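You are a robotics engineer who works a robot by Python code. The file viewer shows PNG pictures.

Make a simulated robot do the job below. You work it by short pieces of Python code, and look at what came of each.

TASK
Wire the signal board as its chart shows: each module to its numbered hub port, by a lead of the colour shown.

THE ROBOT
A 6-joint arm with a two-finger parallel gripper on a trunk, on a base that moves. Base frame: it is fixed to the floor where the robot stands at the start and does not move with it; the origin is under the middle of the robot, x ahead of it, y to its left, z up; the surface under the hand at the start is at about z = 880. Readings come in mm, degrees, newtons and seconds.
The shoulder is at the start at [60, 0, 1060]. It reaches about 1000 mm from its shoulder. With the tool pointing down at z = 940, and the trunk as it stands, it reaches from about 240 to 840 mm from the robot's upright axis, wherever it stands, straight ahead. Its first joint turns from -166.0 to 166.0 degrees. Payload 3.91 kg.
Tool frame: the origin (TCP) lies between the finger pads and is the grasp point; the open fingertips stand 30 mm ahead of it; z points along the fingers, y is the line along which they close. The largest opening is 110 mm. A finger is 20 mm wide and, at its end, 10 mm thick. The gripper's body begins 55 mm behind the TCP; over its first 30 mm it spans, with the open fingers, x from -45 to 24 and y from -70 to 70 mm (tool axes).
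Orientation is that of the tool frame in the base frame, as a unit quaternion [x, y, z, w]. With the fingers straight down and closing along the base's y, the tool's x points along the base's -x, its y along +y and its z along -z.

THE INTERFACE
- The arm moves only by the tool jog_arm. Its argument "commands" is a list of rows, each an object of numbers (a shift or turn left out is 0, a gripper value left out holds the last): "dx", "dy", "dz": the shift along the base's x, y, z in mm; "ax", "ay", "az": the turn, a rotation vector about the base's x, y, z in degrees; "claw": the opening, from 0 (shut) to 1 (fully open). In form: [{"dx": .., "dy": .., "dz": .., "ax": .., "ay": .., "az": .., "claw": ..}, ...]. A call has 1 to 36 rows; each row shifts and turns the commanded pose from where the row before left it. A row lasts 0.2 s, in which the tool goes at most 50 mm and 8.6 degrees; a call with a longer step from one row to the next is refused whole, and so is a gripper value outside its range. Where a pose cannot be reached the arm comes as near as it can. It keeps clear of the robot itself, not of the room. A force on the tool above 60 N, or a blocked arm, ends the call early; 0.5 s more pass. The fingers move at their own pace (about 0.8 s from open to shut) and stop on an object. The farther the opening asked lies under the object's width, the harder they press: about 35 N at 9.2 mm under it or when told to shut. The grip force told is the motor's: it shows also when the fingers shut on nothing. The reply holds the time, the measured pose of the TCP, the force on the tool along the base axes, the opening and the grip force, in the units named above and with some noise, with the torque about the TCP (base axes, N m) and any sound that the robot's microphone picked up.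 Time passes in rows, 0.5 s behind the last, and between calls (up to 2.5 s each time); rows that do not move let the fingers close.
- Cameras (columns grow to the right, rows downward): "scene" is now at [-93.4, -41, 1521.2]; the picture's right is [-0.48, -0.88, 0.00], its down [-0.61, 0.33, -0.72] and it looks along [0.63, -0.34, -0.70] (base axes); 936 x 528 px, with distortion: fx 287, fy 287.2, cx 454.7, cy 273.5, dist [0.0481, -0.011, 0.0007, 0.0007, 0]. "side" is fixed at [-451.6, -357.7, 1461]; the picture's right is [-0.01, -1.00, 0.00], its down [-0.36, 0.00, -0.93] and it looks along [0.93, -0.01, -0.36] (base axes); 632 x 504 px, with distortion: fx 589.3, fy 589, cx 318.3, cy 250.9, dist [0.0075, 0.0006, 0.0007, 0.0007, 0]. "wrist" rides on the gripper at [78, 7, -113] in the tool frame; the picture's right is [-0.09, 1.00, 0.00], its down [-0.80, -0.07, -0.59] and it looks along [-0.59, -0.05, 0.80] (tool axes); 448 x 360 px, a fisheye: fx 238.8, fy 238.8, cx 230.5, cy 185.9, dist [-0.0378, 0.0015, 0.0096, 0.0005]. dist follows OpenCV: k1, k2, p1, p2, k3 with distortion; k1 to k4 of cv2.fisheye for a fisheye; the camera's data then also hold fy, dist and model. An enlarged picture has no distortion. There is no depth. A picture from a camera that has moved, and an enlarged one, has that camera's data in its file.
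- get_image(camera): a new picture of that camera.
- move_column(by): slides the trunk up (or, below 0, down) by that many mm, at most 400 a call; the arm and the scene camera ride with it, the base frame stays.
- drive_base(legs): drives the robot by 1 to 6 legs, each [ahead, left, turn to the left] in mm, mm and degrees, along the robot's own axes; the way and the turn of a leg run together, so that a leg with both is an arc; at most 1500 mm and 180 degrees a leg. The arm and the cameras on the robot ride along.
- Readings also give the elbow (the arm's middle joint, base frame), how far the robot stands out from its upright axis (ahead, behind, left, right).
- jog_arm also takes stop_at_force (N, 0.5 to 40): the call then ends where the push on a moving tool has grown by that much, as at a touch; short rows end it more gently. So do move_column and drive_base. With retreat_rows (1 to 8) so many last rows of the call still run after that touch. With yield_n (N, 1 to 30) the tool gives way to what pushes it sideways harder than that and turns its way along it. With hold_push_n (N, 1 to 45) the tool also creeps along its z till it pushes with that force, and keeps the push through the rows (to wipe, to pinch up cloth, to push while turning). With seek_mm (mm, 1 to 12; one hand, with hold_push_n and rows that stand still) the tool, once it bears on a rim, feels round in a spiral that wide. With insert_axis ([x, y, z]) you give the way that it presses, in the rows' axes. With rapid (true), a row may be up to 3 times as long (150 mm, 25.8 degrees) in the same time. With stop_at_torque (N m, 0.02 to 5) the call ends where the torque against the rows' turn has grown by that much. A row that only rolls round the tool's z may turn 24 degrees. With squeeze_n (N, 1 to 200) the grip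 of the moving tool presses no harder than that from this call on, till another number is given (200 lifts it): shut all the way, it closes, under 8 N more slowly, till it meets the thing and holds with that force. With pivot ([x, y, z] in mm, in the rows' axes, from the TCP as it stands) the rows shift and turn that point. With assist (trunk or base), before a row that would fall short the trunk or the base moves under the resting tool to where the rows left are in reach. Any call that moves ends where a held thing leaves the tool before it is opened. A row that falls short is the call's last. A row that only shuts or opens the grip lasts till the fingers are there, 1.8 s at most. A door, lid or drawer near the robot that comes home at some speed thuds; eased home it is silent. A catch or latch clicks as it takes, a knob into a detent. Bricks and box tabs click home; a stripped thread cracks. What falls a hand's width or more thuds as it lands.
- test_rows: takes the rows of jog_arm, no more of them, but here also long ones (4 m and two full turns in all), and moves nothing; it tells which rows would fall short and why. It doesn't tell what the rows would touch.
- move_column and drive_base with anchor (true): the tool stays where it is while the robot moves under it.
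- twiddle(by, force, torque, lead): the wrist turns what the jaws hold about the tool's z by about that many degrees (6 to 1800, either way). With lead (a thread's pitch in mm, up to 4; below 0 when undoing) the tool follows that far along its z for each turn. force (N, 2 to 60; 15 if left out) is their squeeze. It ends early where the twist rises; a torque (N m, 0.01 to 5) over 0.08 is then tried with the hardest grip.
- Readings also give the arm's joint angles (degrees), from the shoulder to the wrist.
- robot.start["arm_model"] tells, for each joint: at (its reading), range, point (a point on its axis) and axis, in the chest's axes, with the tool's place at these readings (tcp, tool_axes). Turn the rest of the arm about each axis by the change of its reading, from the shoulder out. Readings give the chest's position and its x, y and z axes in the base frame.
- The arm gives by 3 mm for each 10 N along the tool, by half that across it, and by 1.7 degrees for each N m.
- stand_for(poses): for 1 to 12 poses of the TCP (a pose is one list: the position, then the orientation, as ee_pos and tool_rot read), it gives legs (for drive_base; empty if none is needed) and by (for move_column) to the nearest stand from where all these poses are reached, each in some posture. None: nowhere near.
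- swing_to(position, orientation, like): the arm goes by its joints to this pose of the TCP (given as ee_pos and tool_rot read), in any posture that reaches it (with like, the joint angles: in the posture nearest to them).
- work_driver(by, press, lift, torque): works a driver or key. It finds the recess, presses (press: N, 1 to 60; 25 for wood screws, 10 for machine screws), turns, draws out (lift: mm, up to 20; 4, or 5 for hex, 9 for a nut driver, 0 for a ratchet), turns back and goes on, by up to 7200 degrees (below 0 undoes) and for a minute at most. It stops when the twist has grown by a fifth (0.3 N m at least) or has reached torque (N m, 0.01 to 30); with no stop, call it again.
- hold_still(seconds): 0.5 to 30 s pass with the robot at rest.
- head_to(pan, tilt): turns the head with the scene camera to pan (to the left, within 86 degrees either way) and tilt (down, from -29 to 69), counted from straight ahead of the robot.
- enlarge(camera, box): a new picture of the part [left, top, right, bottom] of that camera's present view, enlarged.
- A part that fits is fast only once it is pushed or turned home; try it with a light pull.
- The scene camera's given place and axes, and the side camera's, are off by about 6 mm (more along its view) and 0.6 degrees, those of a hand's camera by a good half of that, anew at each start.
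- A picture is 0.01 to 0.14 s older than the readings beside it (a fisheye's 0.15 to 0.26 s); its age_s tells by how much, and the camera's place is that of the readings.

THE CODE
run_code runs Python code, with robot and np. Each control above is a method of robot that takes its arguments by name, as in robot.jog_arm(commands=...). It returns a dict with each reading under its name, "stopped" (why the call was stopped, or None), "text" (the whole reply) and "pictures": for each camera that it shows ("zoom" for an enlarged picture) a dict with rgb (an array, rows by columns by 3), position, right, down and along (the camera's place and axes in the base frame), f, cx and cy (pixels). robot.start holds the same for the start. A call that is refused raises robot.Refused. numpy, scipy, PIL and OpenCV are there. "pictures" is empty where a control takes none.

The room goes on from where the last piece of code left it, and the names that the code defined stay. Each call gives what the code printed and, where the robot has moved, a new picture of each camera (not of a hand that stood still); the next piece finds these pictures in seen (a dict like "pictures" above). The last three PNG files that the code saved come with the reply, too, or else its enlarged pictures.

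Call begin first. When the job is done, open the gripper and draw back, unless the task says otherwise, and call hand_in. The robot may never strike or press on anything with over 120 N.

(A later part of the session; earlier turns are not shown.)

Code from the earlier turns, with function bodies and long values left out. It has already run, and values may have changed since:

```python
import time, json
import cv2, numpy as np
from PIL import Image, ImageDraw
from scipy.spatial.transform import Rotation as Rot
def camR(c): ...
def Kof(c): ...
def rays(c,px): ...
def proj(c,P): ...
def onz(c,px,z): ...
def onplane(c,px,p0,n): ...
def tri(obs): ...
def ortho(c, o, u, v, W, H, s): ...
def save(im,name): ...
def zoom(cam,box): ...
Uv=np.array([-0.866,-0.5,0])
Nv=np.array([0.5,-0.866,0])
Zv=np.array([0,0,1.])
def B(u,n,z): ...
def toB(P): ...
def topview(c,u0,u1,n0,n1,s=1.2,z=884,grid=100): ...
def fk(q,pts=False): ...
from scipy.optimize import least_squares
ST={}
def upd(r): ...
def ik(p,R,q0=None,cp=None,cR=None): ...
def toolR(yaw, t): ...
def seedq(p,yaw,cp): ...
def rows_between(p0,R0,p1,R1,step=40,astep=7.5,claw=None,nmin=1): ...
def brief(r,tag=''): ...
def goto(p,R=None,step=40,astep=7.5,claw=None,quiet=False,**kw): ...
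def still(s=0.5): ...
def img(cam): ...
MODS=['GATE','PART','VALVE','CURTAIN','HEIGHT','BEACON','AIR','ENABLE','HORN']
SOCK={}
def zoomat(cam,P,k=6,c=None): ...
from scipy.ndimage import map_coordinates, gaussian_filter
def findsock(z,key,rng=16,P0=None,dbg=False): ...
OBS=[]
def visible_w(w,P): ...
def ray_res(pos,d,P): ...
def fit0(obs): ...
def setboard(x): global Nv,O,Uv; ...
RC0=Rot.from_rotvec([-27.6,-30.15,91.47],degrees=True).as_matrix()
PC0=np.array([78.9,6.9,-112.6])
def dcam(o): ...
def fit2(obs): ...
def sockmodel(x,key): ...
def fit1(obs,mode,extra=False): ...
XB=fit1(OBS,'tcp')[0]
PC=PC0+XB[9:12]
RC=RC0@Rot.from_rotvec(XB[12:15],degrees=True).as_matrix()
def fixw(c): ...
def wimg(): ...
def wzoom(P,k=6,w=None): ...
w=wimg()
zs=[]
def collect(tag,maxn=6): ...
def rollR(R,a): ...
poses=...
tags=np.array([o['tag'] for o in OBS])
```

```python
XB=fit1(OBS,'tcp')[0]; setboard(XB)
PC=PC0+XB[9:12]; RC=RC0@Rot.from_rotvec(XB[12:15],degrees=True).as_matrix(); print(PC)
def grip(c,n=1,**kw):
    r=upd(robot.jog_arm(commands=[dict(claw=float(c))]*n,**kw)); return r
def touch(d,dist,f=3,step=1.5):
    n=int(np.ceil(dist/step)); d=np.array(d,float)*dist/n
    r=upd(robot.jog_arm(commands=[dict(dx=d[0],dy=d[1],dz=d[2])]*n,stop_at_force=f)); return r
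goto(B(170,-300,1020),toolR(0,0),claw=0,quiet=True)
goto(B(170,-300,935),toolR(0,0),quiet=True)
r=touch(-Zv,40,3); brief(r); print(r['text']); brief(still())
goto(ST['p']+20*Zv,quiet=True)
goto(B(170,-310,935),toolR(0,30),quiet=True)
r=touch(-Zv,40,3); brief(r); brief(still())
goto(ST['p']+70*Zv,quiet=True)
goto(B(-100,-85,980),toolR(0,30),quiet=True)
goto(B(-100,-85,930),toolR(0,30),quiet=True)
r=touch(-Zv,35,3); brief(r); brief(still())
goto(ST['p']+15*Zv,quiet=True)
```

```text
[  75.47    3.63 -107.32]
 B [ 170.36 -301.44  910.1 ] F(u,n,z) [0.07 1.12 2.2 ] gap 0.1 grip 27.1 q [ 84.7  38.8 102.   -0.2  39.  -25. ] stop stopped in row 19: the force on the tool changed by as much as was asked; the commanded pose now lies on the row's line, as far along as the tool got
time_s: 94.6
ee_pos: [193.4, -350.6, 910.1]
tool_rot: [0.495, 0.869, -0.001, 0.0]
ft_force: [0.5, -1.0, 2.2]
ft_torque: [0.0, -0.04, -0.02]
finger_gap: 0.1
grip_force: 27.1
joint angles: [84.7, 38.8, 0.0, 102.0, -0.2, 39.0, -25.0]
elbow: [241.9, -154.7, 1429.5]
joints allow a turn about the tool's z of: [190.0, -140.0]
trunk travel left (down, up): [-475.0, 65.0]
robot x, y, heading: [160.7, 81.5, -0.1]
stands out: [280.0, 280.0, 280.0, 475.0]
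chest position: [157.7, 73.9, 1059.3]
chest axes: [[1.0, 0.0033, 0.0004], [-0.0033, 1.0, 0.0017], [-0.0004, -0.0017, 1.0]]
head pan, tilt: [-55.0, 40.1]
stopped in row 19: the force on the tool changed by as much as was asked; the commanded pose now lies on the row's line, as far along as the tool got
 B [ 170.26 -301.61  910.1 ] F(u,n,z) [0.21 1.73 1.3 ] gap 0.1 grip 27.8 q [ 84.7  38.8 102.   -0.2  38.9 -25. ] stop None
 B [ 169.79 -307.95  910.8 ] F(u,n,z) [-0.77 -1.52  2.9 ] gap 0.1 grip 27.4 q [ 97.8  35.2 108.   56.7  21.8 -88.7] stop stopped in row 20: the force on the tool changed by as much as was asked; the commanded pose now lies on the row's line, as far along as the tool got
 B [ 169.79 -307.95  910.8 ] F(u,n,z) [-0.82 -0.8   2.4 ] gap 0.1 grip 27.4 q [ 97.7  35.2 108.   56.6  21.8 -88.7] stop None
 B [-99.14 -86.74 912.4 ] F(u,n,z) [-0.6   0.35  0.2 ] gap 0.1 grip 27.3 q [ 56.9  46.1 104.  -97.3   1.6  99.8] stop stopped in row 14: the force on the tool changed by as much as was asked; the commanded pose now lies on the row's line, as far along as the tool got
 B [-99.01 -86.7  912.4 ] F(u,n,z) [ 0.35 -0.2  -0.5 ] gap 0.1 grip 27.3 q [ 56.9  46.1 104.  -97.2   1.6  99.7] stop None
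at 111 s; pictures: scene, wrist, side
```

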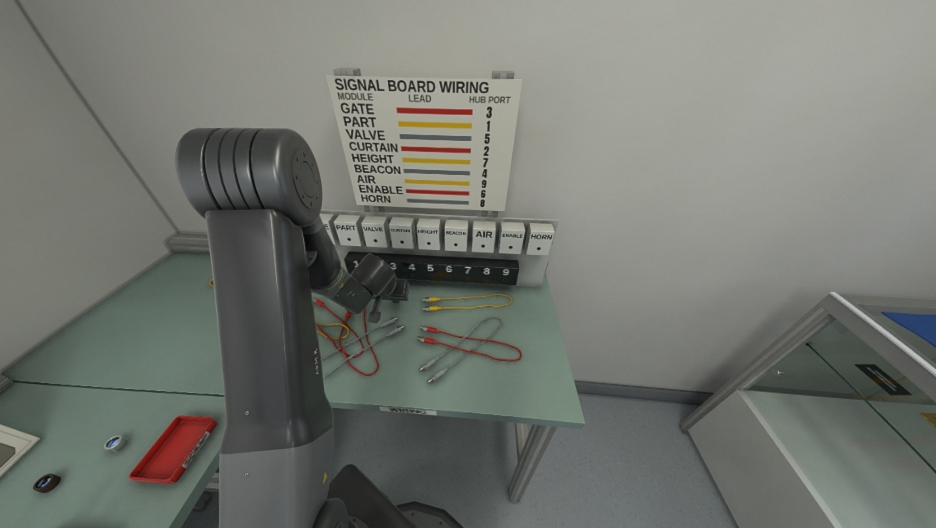

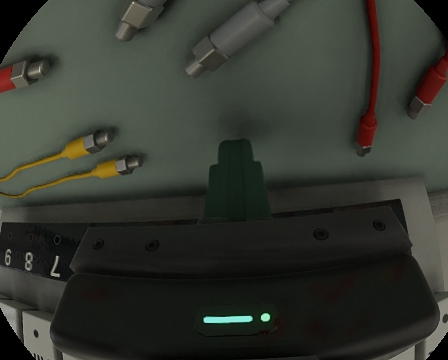

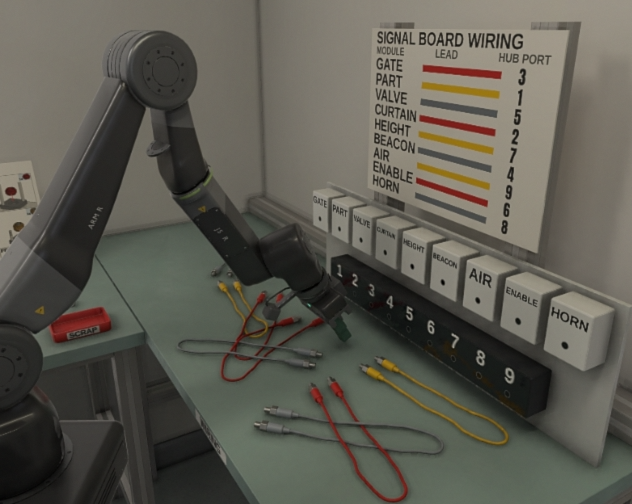

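```python
goto(ST['p']+120*Zv-60*Nv,toolR(0,20),quiet=True,step=15)
ZT=880.0
for dz in (0,-100,-160):
  for t in (22,30):
    cp=ST['cp']+dz*Zv
    print('dz',dz,'t',t)
    for nm,u,n,z,yaw in [('GATE',-312,-22,1064,0),('h5',0,-22,941,0),('h5b',0,-90,941,0),('pick',0,-150,888,0),('pick',0,-300,888,0)]:
        R=toolR(yaw,t); p=B(u,n,z)-26*R[:,2]
        print('   ',nm,*[np.round(v,1) for v in ik(p,R,seedq(p,yaw,cp),cp)])
```

```text
dz 0 t 22
    GATE [ 29.6  43.3  62.  -13.2  56.1  35.8] 0.0
    h5 [60.  46.  77.3  0.  34.6 -0.2] 0.0
    h5b [60.  39.5 90.2  0.1 28.3 -0.3] 0.0
    pick [ 60.   40.6 102.1   0.2  15.2  -0.4] 0.0
    pick [ 60.2  31.  125.6   5.    1.3  -5.4] 0.0
dz 0 t 30
    GATE [ 28.4  40.9  70.2 -21.8  44.7  43.7] 0.0
    h5 [60.  44.5 83.4  0.1 22.  -0.3] 0.0
    h5b [60.  38.4 95.8  0.3 15.7 -0.5] 0.0
    pick [ 60.1  40.5 106.9   2.1   2.5  -2.3] 0.0
    pick [ 74.5  30.  120.4  86.6   7.3 -99.4] 0.0
dz -100 t 22
    GATE [ 29.5  39.9  51.3 -11.7  70.   32.4] 0.0
    h5 [60.  38.4 72.   0.  47.5 -0.2] 0.0
    h5b [60.  30.7 84.8  0.  42.4 -0.2] 0.0
    pick [60.  28.9 98.4  0.1 30.6 -0.3] 0.0
    pick [ 60.1  13.1 121.4   0.2  23.4  -0.5] 0.0
dz -100 t 30
    GATE [ 28.3  36.6  60.  -17.9  58.4  37.6] 0.0
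    h5 [60.  36.1 78.6  0.1 35.2 -0.2] 0.0
    h5b [60.  28.6 90.8  0.1 30.5 -0.3] 0.0
    pick [ 60.   27.6 103.9   0.3  18.4  -0.5] 0.0
    pick [ 60.2  12.  126.5   0.8  11.5  -1.1] 0.0
dz -160 t 22
    GATE [ 29.5  39.5  42.3 -11.2  79.1  30.5] 0.0
    h5 [60.  35.1 67.1  0.  55.7 -0.2] 0.0
    h5b [60.  26.8 79.9  0.  51.3 -0.2] 0.0
    pick [60.  23.4 94.4  0.1 40.1 -0.3] 0.0
    pick [ 60.1   5.2 116.3   0.1  36.5  -0.4] 0.0
dz -160 t 30
    GATE [ 28.2  35.5  51.9 -16.6  67.2  34.6] 0.0
    h5 [60.  32.3 74.   0.1 43.6 -0.2] 0.0
    h5b [60.  24.2 86.1  0.1 39.7 -0.3] 0.0
    pick [ 60.   21.4 100.1   0.2  28.5  -0.4] 0.0
    pick [ 60.2   2.9 121.3   0.3  25.7  -0.7] 0.0
at 114 s; pictures: scene, wrist, side
```

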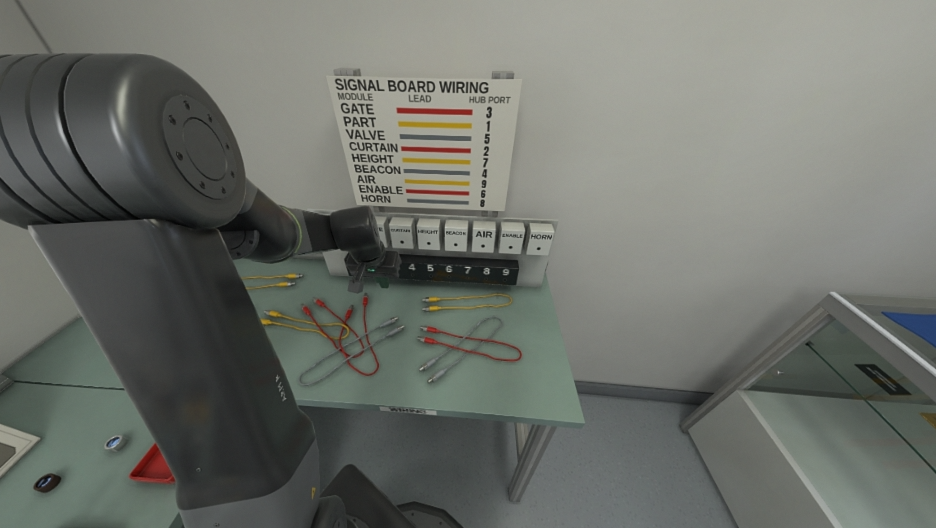

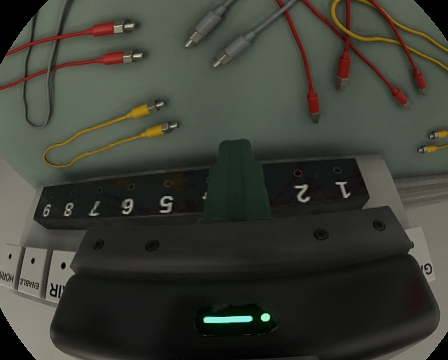

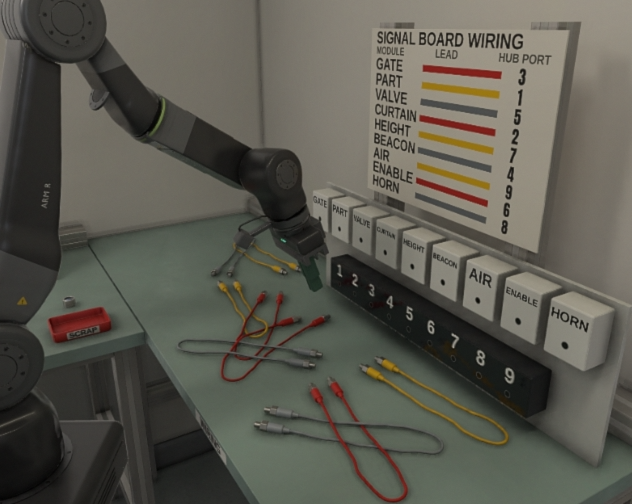

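```python
goto(B(-50,-200,1150),toolR(0,5),quiet=True,claw=1)
r=upd(robot.move_column(by=-120,anchor=True)); brief(r); print(r['chest position'])
T=26
def mosaic(cams,u0,u1,n0,n1,s=1.5,z=884,grid=50):
    W=int((u1-u0)*s);H=int((n1-n0)*s)
    ii,jj=np.meshgrid(np.arange(W),np.arange(H))
    P=B(u0,n1,z)+ii.reshape(-1,1)/s*Uv-jj.reshape(-1,1)/s*Nv
    out=np.zeros((H,W,3),np.uint8); best=np.zeros((H,W))
    for c in cams:
        m=proj(c,P).astype(np.float32); hh,ww=c['rgb'].shape[:2]
        v=P-c['position']; dist=np.linalg.norm(v,axis=1); dep=v@camR(c)[:,2]
        ok=(m[:,0]>1)&(m[:,0]<ww-2)&(m[:,1]>1)&(m[:,1]<hh-2)&(dep>0)
        if 'tp' in c and c.get('cam','wrist')=='wrist':
            vt=v@c['tR']; a=np.degrees(np.arctan2(-vt[:,0],vt[:,2])); ok&=a<c.get('amax',24)
        sc=(ok*c['f']/dist*np.abs(v[:,2])/dist).reshape(H,W)
        im=cv2.remap(c['rgb'],m[:,0].reshape(H,W),m[:,1].reshape(H,W),cv2.INTER_CUBIC)
        k=sc>best; out[k]=im[k]; best[k]=sc[k]
    im=Image.fromarray(out); d=ImageDraw.Draw(im)
    for u in range(int(np.ceil(u0/grid))*grid,int(u1)+1,grid):
        d.text(((u-u0)*s-8,0),str(u),fill=(255,255,255))
        for n in range(int(np.ceil(n0/grid))*grid,int(n1)+1,grid):
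            x,y=(u-u0)*s,(n1-n)*s; d.ellipse([x-1,y-1,x+1,y+1],fill=(255,255,255))
    for n in range(int(np.ceil(n0/grid))*grid,int(n1)+1,grid): d.text((2,(n1-n)*s-5),str(n),fill=(255,255,255))
    return np.array(im)
def wset():
    cs=[]
    for b in ([30,0,190,160],[150,0,310,160],[270,0,430,160]):
        z=zoom('wrist',b); z['cam']='wrist'; cs.append(fixw(z))
    return cs
cs=[]
for u in (200,-100,-380):
    goto(B(u,-130,1230),toolR(0,5),quiet=True); still(0.6); cs+=wset()
save(mosaic(cs,-760,400,-400,40,1.3),'top.png')
```

```text
B [ -48.33 -198.52 1151.4 ] F(u,n,z) [-1.32  0.31  0.1 ] gap 109.8 grip 0.0 q [53.4 16.2 67.8 -0.8 90.9  6.3] stop None
[157.2, 75.1, 940.6]
at 126 s; pictures: scene, wrist, side, top.png
```

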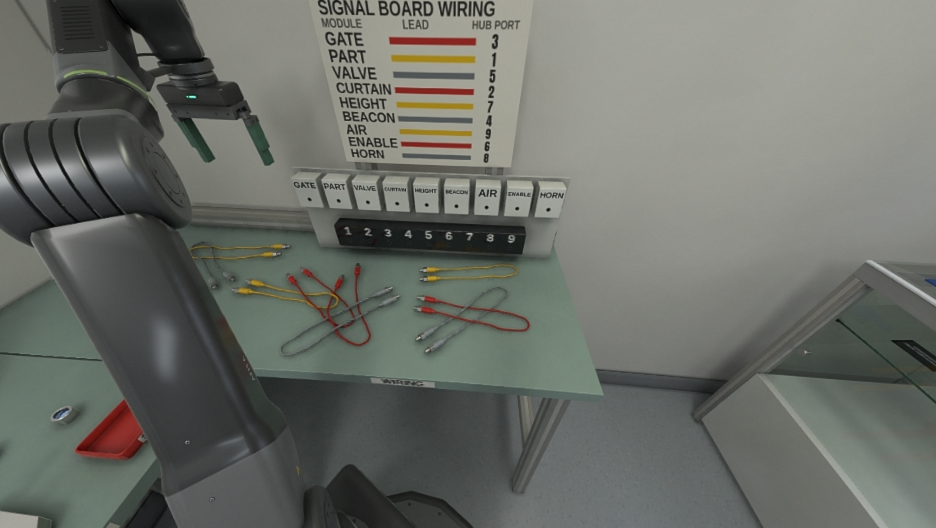

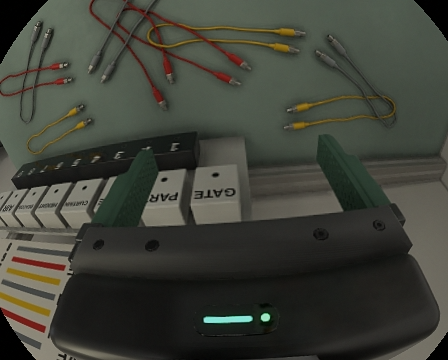

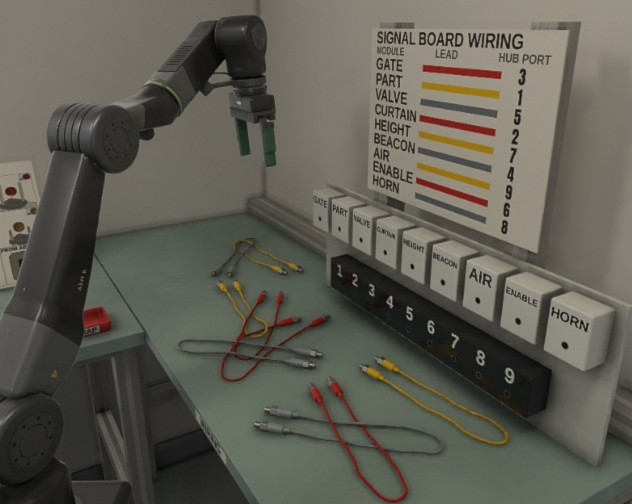

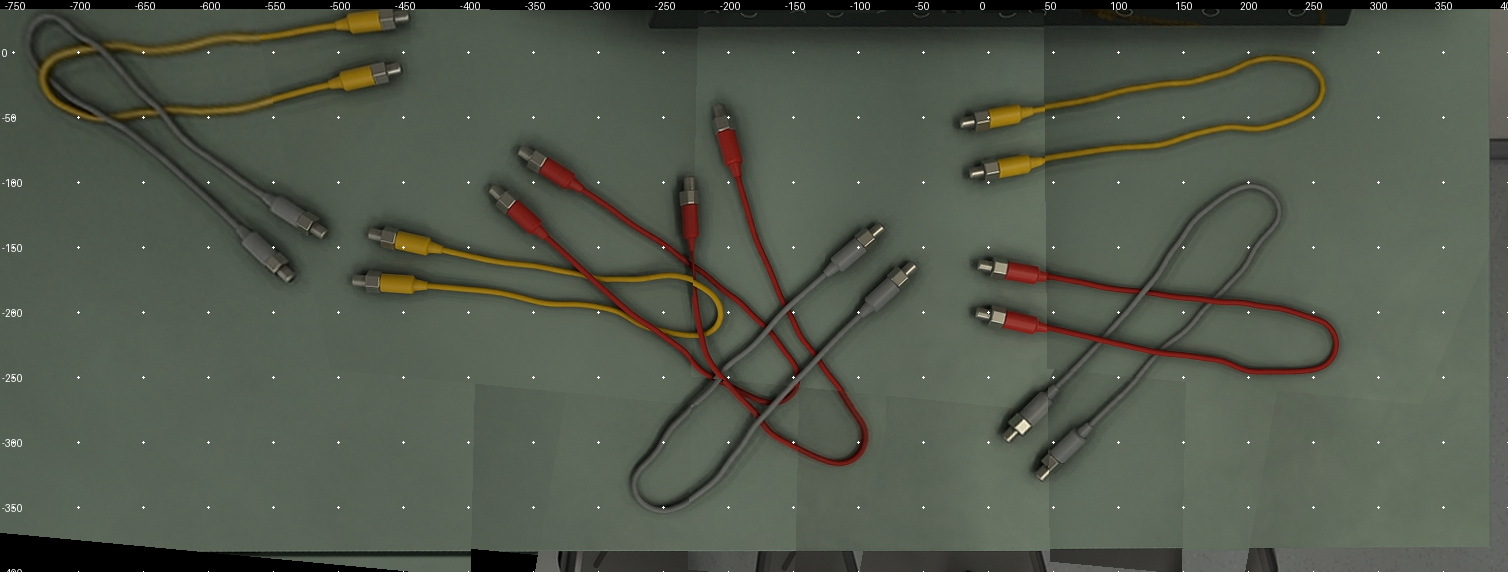

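```python
CORR={}
def calib_fixed(cam):
    c=img(cam); obs=[]
    for k,P in SOCK.items():
        z=zoomat(cam,P,6,c); o=findsock(z,k,22)
        if o['score']>0.5: obs.append(o)
    def f(y):
        out=[]
        for o in obs:
            d=Rot.from_rotvec(y[3:],degrees=True).apply(rays(o['cam'],o['px'])[0]); out.append(ray_res(c['position']+y[:3],d,SOCK[o['key']]))
        return np.r_[np.concatenate(out),y[:3]*0.04,y[3:]*0.4]
    s=least_squares(f,np.zeros(6),loss='soft_l1',f_scale=0.5); print(cam,len(obs),s.x,np.abs(s.fun[:-6]).max()); CORR[cam]=s.x
calib_fixed('side'); calib_fixed('scene')
def fixc(c,cam):
    c=dict(c); y=CORR[cam]; R=Rot.from_rotvec(y[3:],degrees=True).as_matrix()@camR(c); c['position']=c['position']+y[:3]; c['right'],c['down'],c['along']=R.T; c['cam']=cam; return c
def cimg(cam): return fixc(img(cam),cam)
def czoom(cam,P,k=6): return fixc(zoomat(cam,P,k,cimg(cam)),cam)
def dirv(yaw): return np.cos(np.radians(yaw))*Nv-np.sin(np.radians(yaw))*Uv
goto(B(0,-200,1130),toolR(0,10),quiet=True)
goto(B(60,-170,1060),toolR(98,T),quiet=True,claw=0.6)
R=toolR(98,T); goto(B(20,-110,888+55)-26*R[:,2],R); still()
z=wzoom(B(20,-87,888),3.5); zz=z
d=dirv(98); l=np.cross(Zv,d)
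im=ortho(z,B(20,-87,888.5)+d*45+l*25,-d,-l,900,500,10)
save(im,'a.png')
s=czoom('side',B(20,-87,888)); save(s['rgb'],'b.png')
```

```text
side 18 [ 2.13  1.01 -0.44  0.17 -0.03  0.17] 0.1528555687223161
scene 18 [-3.13 -0.94  2.69 -0.29  0.13 -0.26] 0.10427228713464842
 B [  30.6 -105.7  964.5] F(u,n,z) [ 0.59 -0.58  0.1 ] gap 66.2 grip 0.1 q [  72.3   41.6   59.5   24.4   88.6 -113.2] stop None
   err [ 1.97 -1.99 -1.87] [ 0.07 -0.16 -0.05]
at 134 s; pictures: scene, wrist, side, a.png, b.png
```

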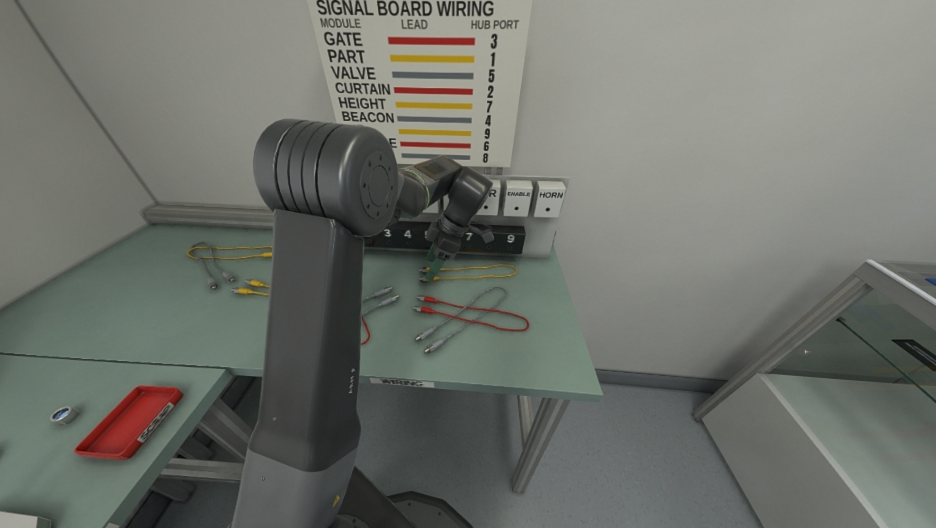

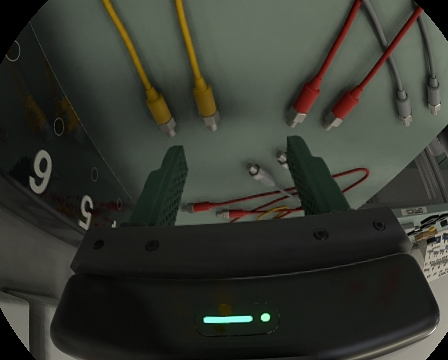

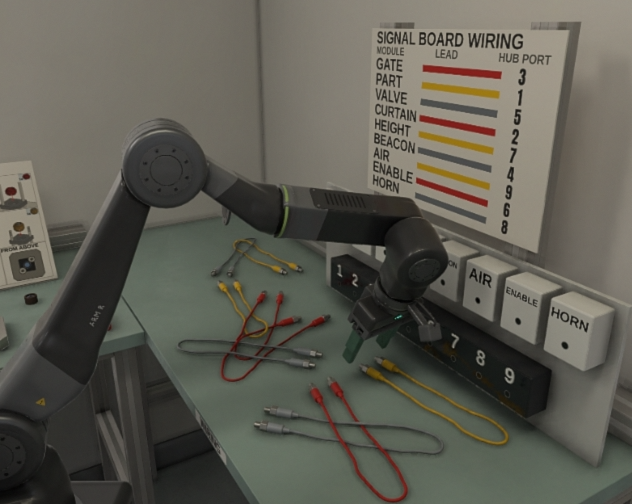

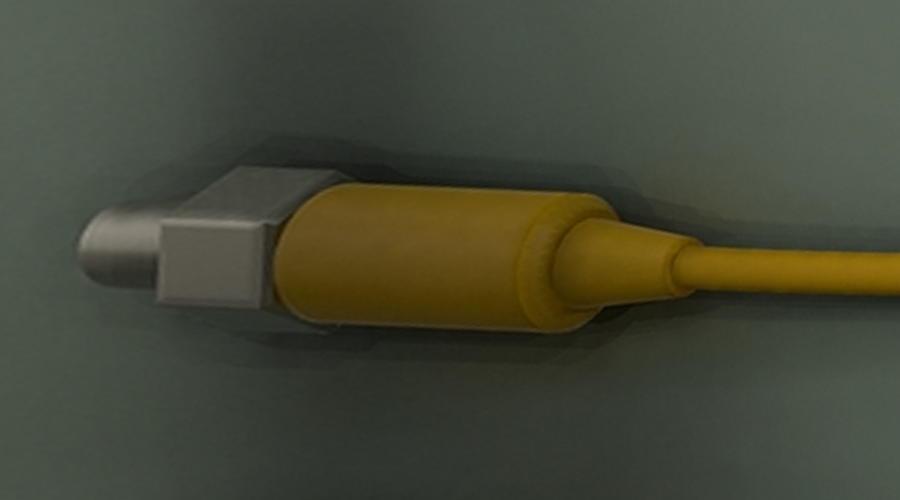

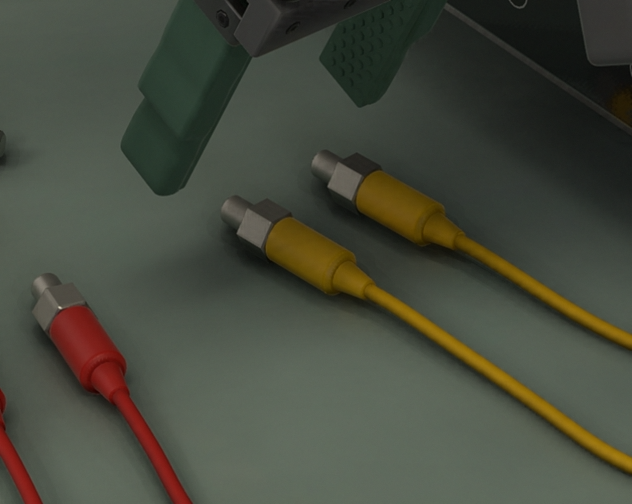

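```python
from scipy.optimize import minimize
def chroma(rgb,col):
    f=cv2.GaussianBlur(rgb.astype(np.float32),(0,0),1.0); s=f.sum(2)+25; r,g,b=f[...,0]/s,f[...,1]/s,f[...,2]/s
    if col=='yellow': return np.clip(((r-b)-0.05)/0.25,0,1)
    if col=='red': return np.clip(((r-g)-0.03)/0.25,0,1)
    return np.clip((b-g+0.035)/0.03,0,1)
RB=7.1; LB=24.; LNUT=10.5; LNOSE=11.; RN=4.5; LBOOT=11
def frame(P,d,cpos):
    v=cpos-P; v=v-d*(v@d); v/=np.linalg.norm(v); return v,np.cross(d,v)
def contour(P,d,cpos,delta):
    v,l=frame(P,d,cpos); ins=[];out=[]
    for s,r in [(s,RB) for s in np.linspace(-2,-21,12)]+[(-27,4.2),(-29,3.9),(-31,3.6),(-33,3.3)]:
        for sg in(-1,1):
            ins.append(P+d*s+l*sg*(r-delta)); out.append(P+d*s+l*sg*(r+delta))
    for a in np.radians(np.linspace(-55,55,12)):
        e=(v*np.cos(a)+l*np.sin(a))*RB
        ins.append(P+e-d*delta*1.3); out.append(P+e+d*delta*1.3)
    return np.array(ins),np.array(out)
def pscore(c,m,P,d,delta):
    i,o=contour(P,d,c['position'],delta); px=proj(c,np.r_[i,o]); val=map_coordinates(m,[px[:,1],px[:,0]],order=1,mode='nearest'); n=len(i)
    return np.mean(val[:n]-val[n:])
ZP=ZT+7.4
def fitplug(c,col,u,n,yaw,rng=9,z=None,yr=15):
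    # (u,n): about the body's middle; returns front-of-body point P and direction
    z=ZP if z is None else z
    m=chroma(c['rgb'],col); mb=cv2.GaussianBlur(m,(0,0),4)
    def pose(x): d=dirv(x[2]); return B(x[0],x[1],z)+12*d,d
    best=max(((pscore(c,mb,*pose((u+a,n+b,yaw+e)),2.5),u+a,n+b,yaw+e) for a in np.arange(-rng,rng+1,3) for b in np.arange(-rng,rng+1,3) for e in np.arange(-yr,yr+1,7.5)))
    x=np.array(best[1:],float)
    for mm,dl in((mb,1.5),(m,0.6),(m,0.3)):
        s=minimize(lambda x:-pscore(c,mm,*pose(x),dl),x,method='Nelder-Mead',options=dict(initial_simplex=x+np.r_[np.zeros((1,3)),np.diag([dl,dl,3*dl])],xatol=0.02,fatol=1e-4)); x=s.x
    P,d=pose(x); return dict(P=P,d=d,u=x[0],n=x[1],yaw=x[2],score=pscore(c,m,P,d,0.8),col=col)
def drawplug(c,P,d,im=None,colr=(0,255,255),k=1):
    im=np.ascontiguousarray(c['rgb'].copy() if im is None else im); v,l=frame(P,d,c['position'])
    def pl(Q):
        cv2.polylines(im,[np.round((proj(c,Q))*16).astype(np.int32)],False,colr,1,cv2.LINE_AA,4)
    a=np.radians(np.linspace(-90,90,20))[:,None]
    for s,r in((0,RB),(-LB,RB),(LNUT,8),(LNUT+LNOSE,RN),(-LB-LBOOT,3)): pl(P+d*s+r*(v*np.cos(a)+l*np.sin(a)))
    for sg in(-1,1):
        pl(np.array([P+sg*RB*l,P-d*LB+sg*RB*l])); pl(np.array([P+d*LNUT+sg*RN*l,P+d*(LNUT+LNOSE)+sg*RN*l]))
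    return im
t0=time.time()
f=fitplug(zz,'yellow',20,-87,98); print({k:f[k] for k in('u','n','yaw','score')},time.time()-t0)
g=fitplug(s,'yellow',20,-87,98); print({k:g[k] for k in('u','n','yaw','score')})
z6=wzoom(f['P'],6)
def row(ims,h=448):
    return np.hstack([cv2.resize(i,(int(i.shape[1]*h/i.shape[0]),h),interpolation=cv2.INTER_AREA if i.shape[0]>h else cv2.INTER_CUBIC) for i in ims])
def crop(c,im,P,hw=110):
    x,y=np.round(proj(c,P)[0]).astype(int); H,W=im.shape[:2]; x=np.clip(x,hw,W-hw); y=np.clip(y,hw,H-hw); return im[y-hw:y+hw,x-hw:x+hw]
save(row([drawplug(z6,f['P'],f['d']),crop(s,drawplug(s,f['P'],f['d']),f['P']-5*f['d'])],600),'a.png')
```

```text
{'u': np.float64(19.980467133158676), 'n': np.float64(-86.14443668904057), 'yaw': np.float64(100.57143627108331), 'score': np.float32(0.8895575)} 0.3294672966003418
{'u': np.float64(19.047484780664213), 'n': np.float64(-88.11726074236148), 'yaw': np.float64(100.49585169451015), 'score': np.float32(0.9325743)}
at 134 s; pictures: a.png
```

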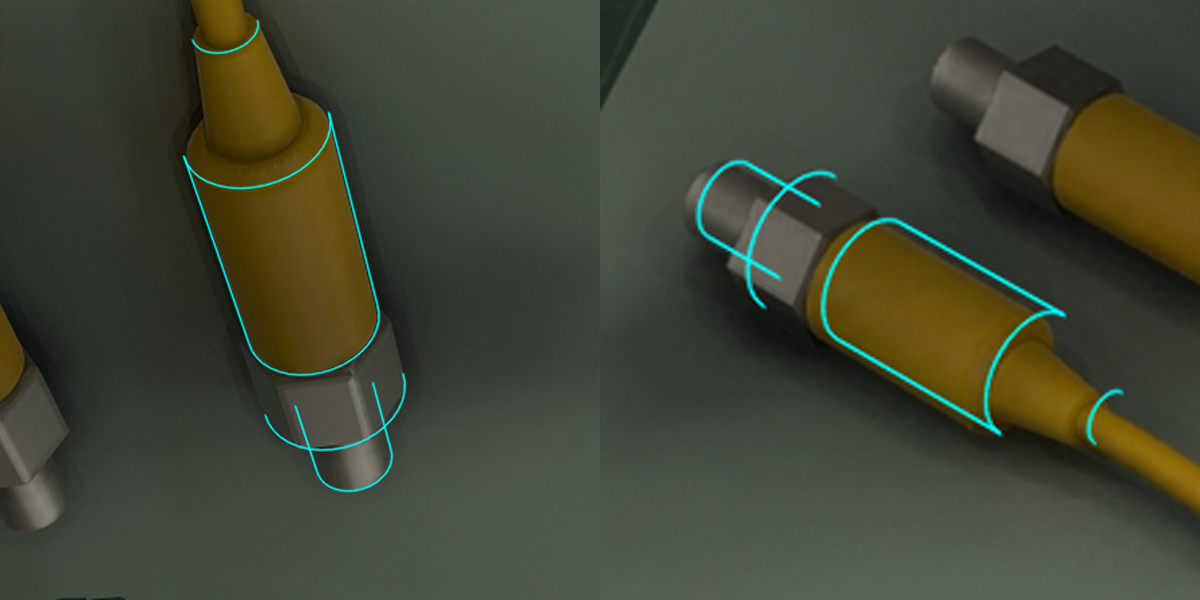

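```python
def fine(p,R,tol=0.45,n=4,**kw):
    for i in range(n):
        e=np.linalg.norm(ST['p']-p); ea=np.linalg.norm(Rot.from_matrix(ST['R']@R.T).as_rotvec(degrees=True))
        if e<tol and ea<0.35: break
        rows=rows_between(ST['p'],ST['R'],p,R,step=15,astep=5)+[dict(dx=0.)]
        r=upd(robot.jog_arm(commands=rows,**kw))
        if r['stopped']: print('fine stopped',r['stopped']); break
    return np.linalg.norm(ST['p']-p)
GP=np.array([2.6,0,26.4]); SG=-14.
def pickpose(f,t=None):
    R=toolR(f['yaw'],T if t is None else t); return f['P']+f['d']*SG-R@GP,R
def hover(u,n,yaw,h=45,t=None,claw=0.27):
    R=toolR(yaw,T if t is None else t); p=B(u,n,ZP+h)-R@GP
    goto(p,R,quiet=True,claw=claw,step=25); fine(p,R,1.0,2); still(0.5)
def look(col,u,n,yaw,**kw):
    z=wzoom(B(u,n,ZP),5); f=fitplug(z,col,u,n,yaw,**kw); f['im']=drawplug(z,f['P'],f['d']); print('plug',col,np.array([f['u'],f['n'],f['yaw'],f['score']])); return f
def descend(f,t=None):
    p,R=pickpose(f,t)
    fine(p+14*Zv,R,0.6,3)
    r=touch(-Zv,19,3.5,1.5)
    zt=ST['p'][2]; print('touch z',zt,bool(r['stopped']),'want',p[2],'err',(ST['p']-p)@np.array([f['d'],np.cross(Zv,f['d'])]).T)
    upd(robot.jog_arm(commands=[dict(dz=1.2),dict(dz=0.)]))
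    return zt
def close():
    r=grip(0,1); r=upd(robot.jog_arm(commands=[dict(claw=0.)]*2)); brief(r,'closed'); return r
hover(f['u'],f['n'],f['yaw'],30); f=look('yellow',f['u'],f['n'],f['yaw'])
descend(f); still(); f2=look('yellow',f['u'],f['n'],f['yaw'])
s=czoom('side',f['P']); 
save(row([f['im'],f2['im'],s['rgb']]),'a.png')
```

```text
plug yellow [ 16.88 -87.34 100.03   0.81]
touch z 912.2 True want 912.2679278039495 err [-0.13 -0.05]
plug yellow [ 18.78 -87.18 100.21   0.69]
at 143 s; pictures: scene, wrist, side, a.png
```

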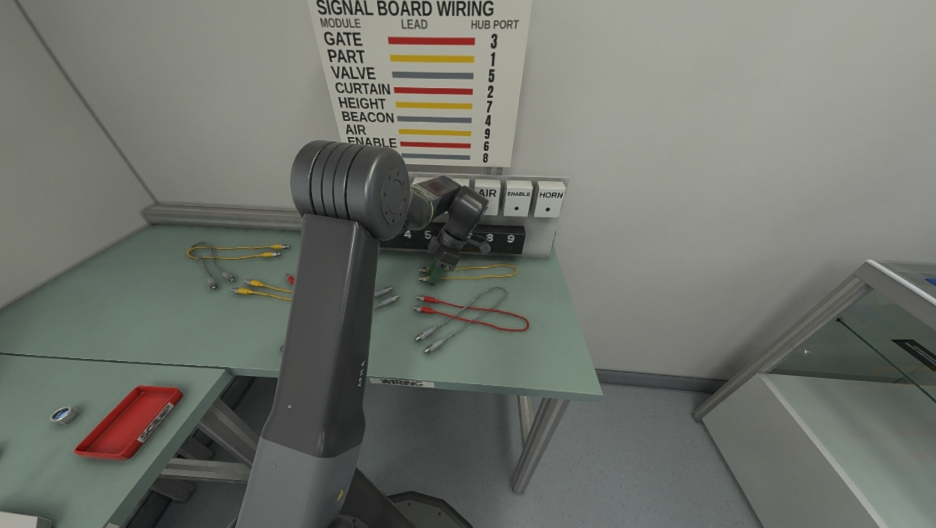

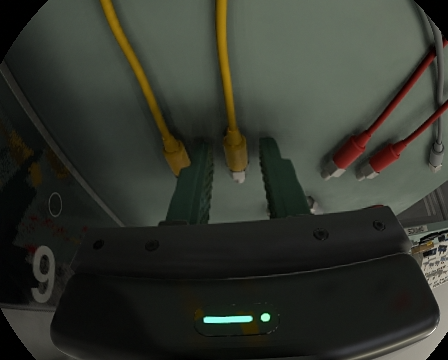

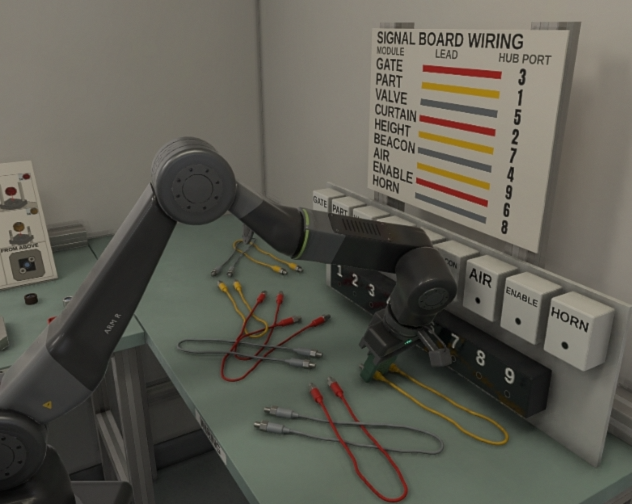

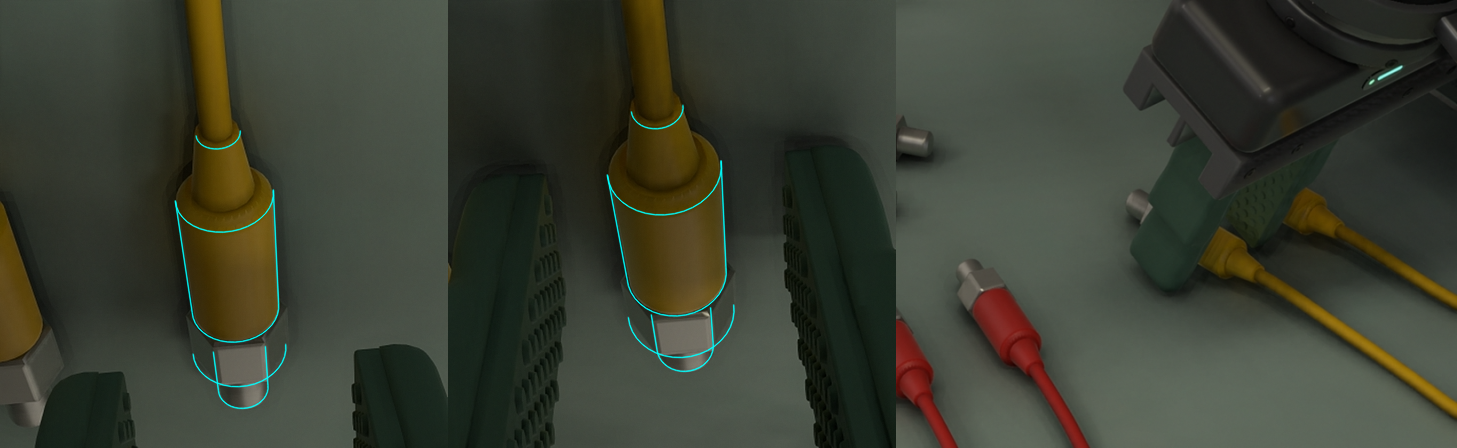

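```python
def tipdrop(t): return 30*np.cos(np.radians(t))+10*abs(np.sin(np.radians(t)))
def settle(f,zt,t=None):
    t=T if t is None else t
    zp=zt-tipdrop(t)+7.4
    still(0.5); z=wzoom(B(f['u'],f['n'],zp),5); g=fitplug(z,f['col'],f['u'],f['n'],f['yaw'],rng=3,z=zp,yr=0); g['im']=drawplug(z,g['P'],g['d'])
    p,R=pickpose(g,t); print('settle',np.array([g['u'],g['n'],g['yaw'],g['score']]),'shift',(p-ST['p'])@np.array([g['d'],np.cross(Zv,g['d']),Zv]).T)
    if np.linalg.norm(p-ST['p'])<6: fine(p,R,0.6,2)
    return g
g=settle(f,912.2); close()
goto(ST['p']+30*Zv,step=8); still()
z=wzoom(ST['p']+ST['R']@GP,6); s=czoom('side',ST['p']+ST['R']@GP); sc=czoom('scene',ST['p']+ST['R']@GP)
d=-np.cos(np.radians(T))*ST['R'][:,0]+np.sin(np.radians(T))*ST['R'][:,2]; P=ST['p']+ST['R']@GP-SG*d
save(row([drawplug(z,P,d),crop(s,drawplug(s,P,d),P),crop(sc,drawplug(sc,P,d),P)]),'a.png')
```

```text
settle [ 20.22 -86.95 101.45   0.67] shift [-2.92 -0.23  0.52]
closed B [ 30.6  -82.98 912.8 ] F(u,n,z) [ 0.4 -0.7 -0.1] gap 12.5 grip 34.9 q [  71.8   48.1   56.9   24.2   86.3 -117.2] stop None
 B [ 29.12 -84.31 942.1 ] F(u,n,z) [ 0.71  0.62 -0.3 ] gap 12.5 grip 34.4 q [  71.6   46.2   55.2   24.2   89.5 -115.6] stop None
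   err [ 0.6  1.9 -0.7] [0. 0. 0.]
at 149 s; pictures: scene, wrist, side, a.png
```

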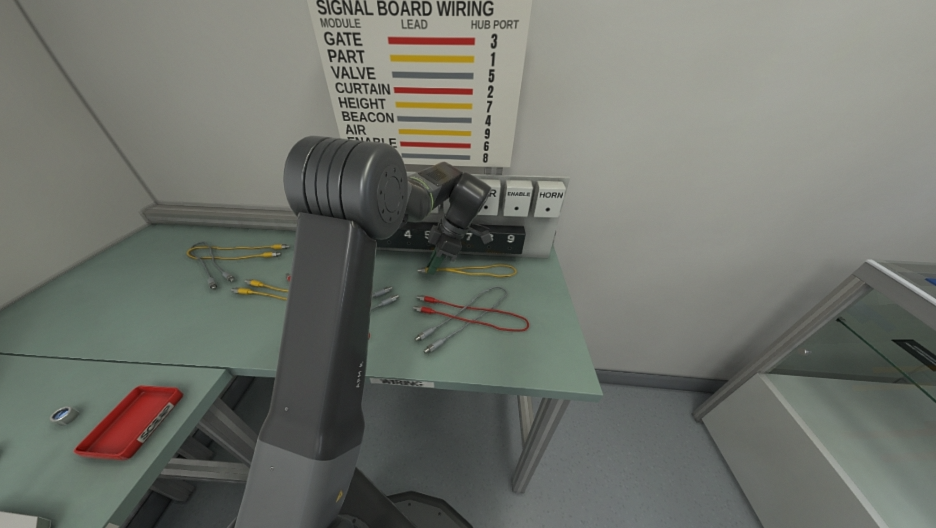

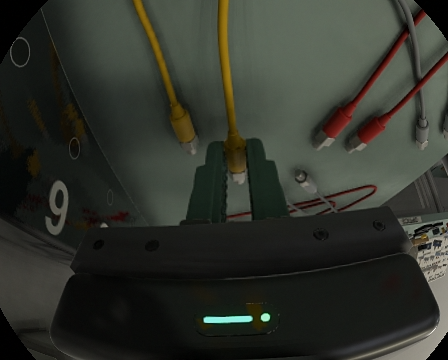

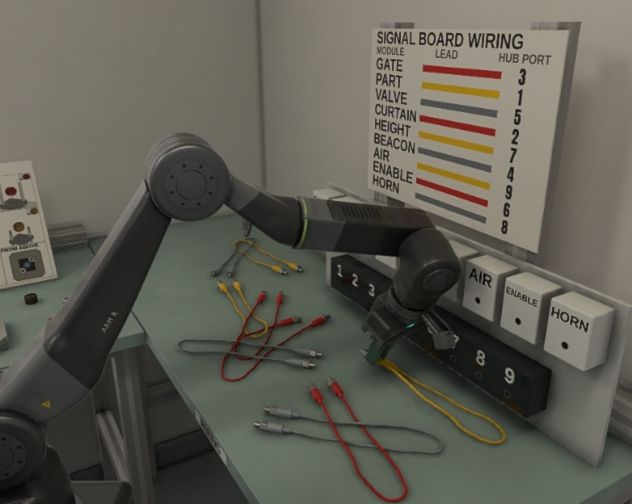

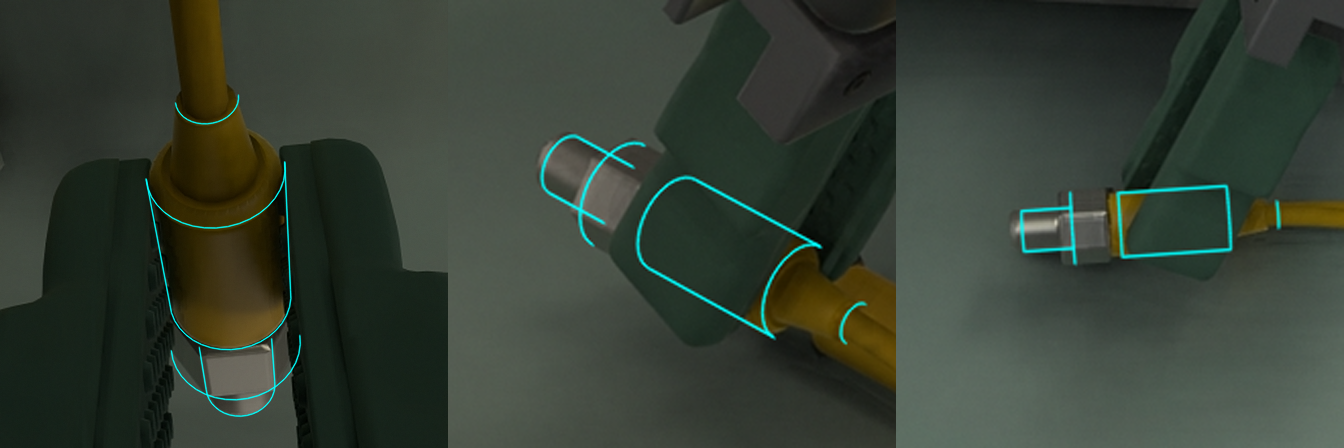

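```python
def pathcheck(p,R,n=8):
    q=ST['q'].copy(); rv=Rot.from_matrix(R@ST['R'].T).as_rotvec(); worst=0
    for a in np.linspace(0,1,n+1)[1:]:
        q,e=ik(ST['p']+(p-ST['p'])*a,Rot.from_rotvec(rv*a).as_matrix()@ST['R'],q); worst=max(worst,e)
    return q,worst
def mv(u,n,z,yaw=None,t=None,step=20,astep=5,**kw):
    # move the grip point
    R=ST['R'] if yaw is None else toolR(yaw,T if t is None else t); p=B(u,n,z)-R@GP
    q,e=pathcheck(p,R)
    if e>1.5: raise RuntimeError(f'out of reach {q} {e}')
    return goto(p,R,step=step,astep=astep,**kw)
mv(60,-110,1030,98)
mv(100,-130,1200,45,35)
save(czoom('side',B(100,-100,1020),1.6)['rgb'],'a.png')
mv(60,-130,1330,10,55); still(1.0)
save(czoom('side',B(60,-100,1100),1.3)['rgb'],'b.png')
```

```text
B [  69.11 -108.24 1055.  ] F(u,n,z) [ 0.42 -0.48 -0.3 ] gap 12.5 grip 34.8 q [  76.    39.8   48.    24.2  102.2 -111.6] stop None
   err [ 0.27 -0.39  0.13] [-0.3  -0.44  0.32]
 B [ 111.19 -141.04 1223.8 ] F(u,n,z) [ 0.16 -0.32  0.  ] gap 12.5 grip 35.0 q [ 84.6  24.9  45.5  32.6  95.4 -62.2] stop None
   err [-2.65  0.58  0.68] [ 0.6   0.06 -0.28]
 B [  62.45 -148.04 1348.  ] F(u,n,z) [-1.23  1.07 -0.2 ] gap 12.5 grip 35.1 q [ 75.2   8.9  54.6  22.3  66.  -25. ] stop None
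   err [ 1.81 -1.01  0.73] [-0.11  0.34 -0.12]
at 158 s; pictures: scene, wrist, side, a.png, b.png
```

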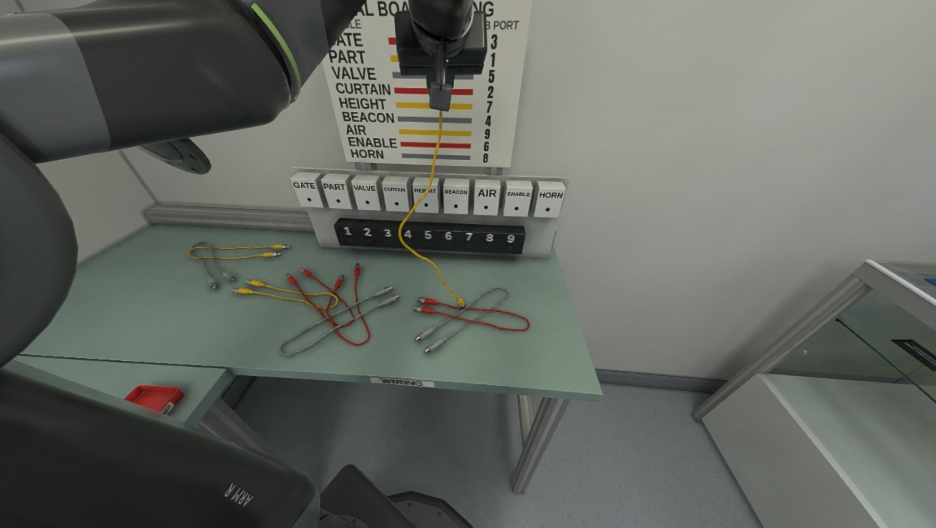

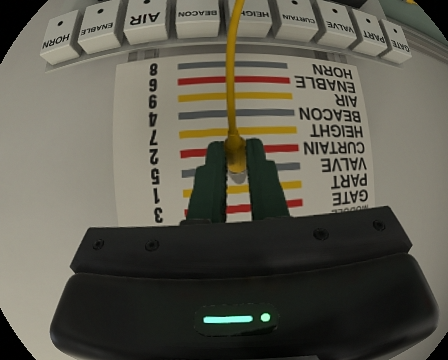

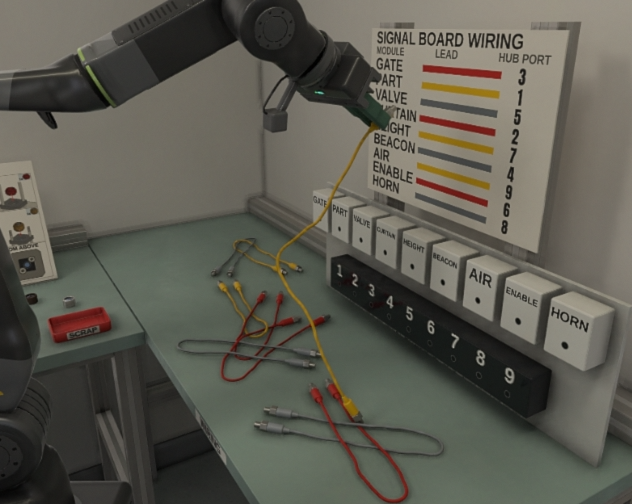

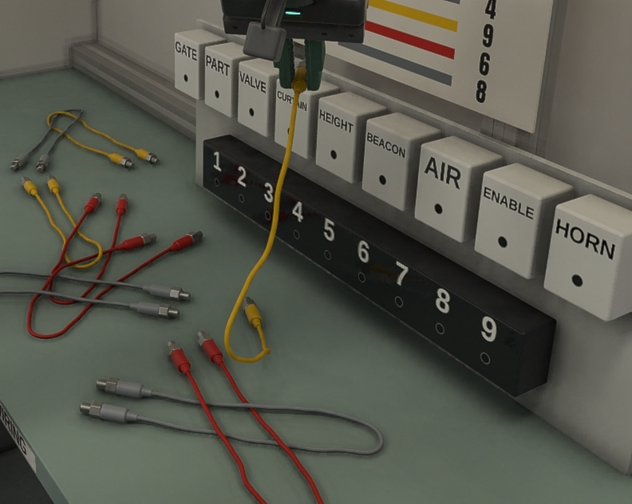

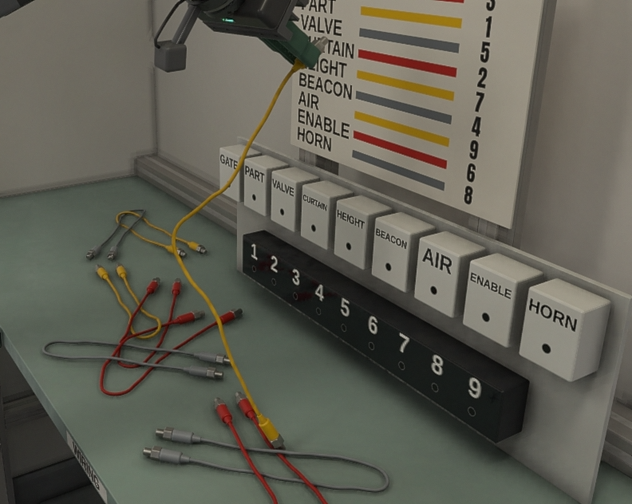

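```python
def tri2(ps,pc):
    p,e=tri([(cimg('side'),ps),(cimg('scene'),pc)]); return toB(p),e
print(tri2((357,418),(464,304)), tri2((346,401),(458,298)), tri2((277,258),(400,232)))
mv(60,-130,1365,10,55,step=10)
mv(230,-130,1365,10,55,step=10); still(2.0)
save(czoom('side',B(250,-150,980),2)['rgb'],'a.png')
```

```text
(array([ 114.18, -188.29,  896.03]), array([1.33, 1.33])) (array([  99.88, -198.53,  923.59]), array([2.88, 2.88])) (array([  -0.73, -258.51, 1137.32]), array([3.52, 3.52]))
 B [  61.84 -149.88 1380.1 ] F(u,n,z) [1.12 0.73 0.4 ] gap 12.5 grip 34.8 q [ 75.2  10.   48.1  21.8  71.2 -22.7] stop None
   err [ 1.41  0.89 -2.17] [0.22 0.08 0.09]
 B [ 234.76 -149.19 1383.4 ] F(u,n,z) [-0.44 -0.55 -0.6 ] gap 12.5 grip 34.9 q [ 97.3  24.2  28.2  37.3  85.  -35.9] stop None
   err [-0.77 -1.19  1.13] [ 0.2  -0.09 -0.02]
at 166 s; pictures: scene, wrist, side, a.png
```

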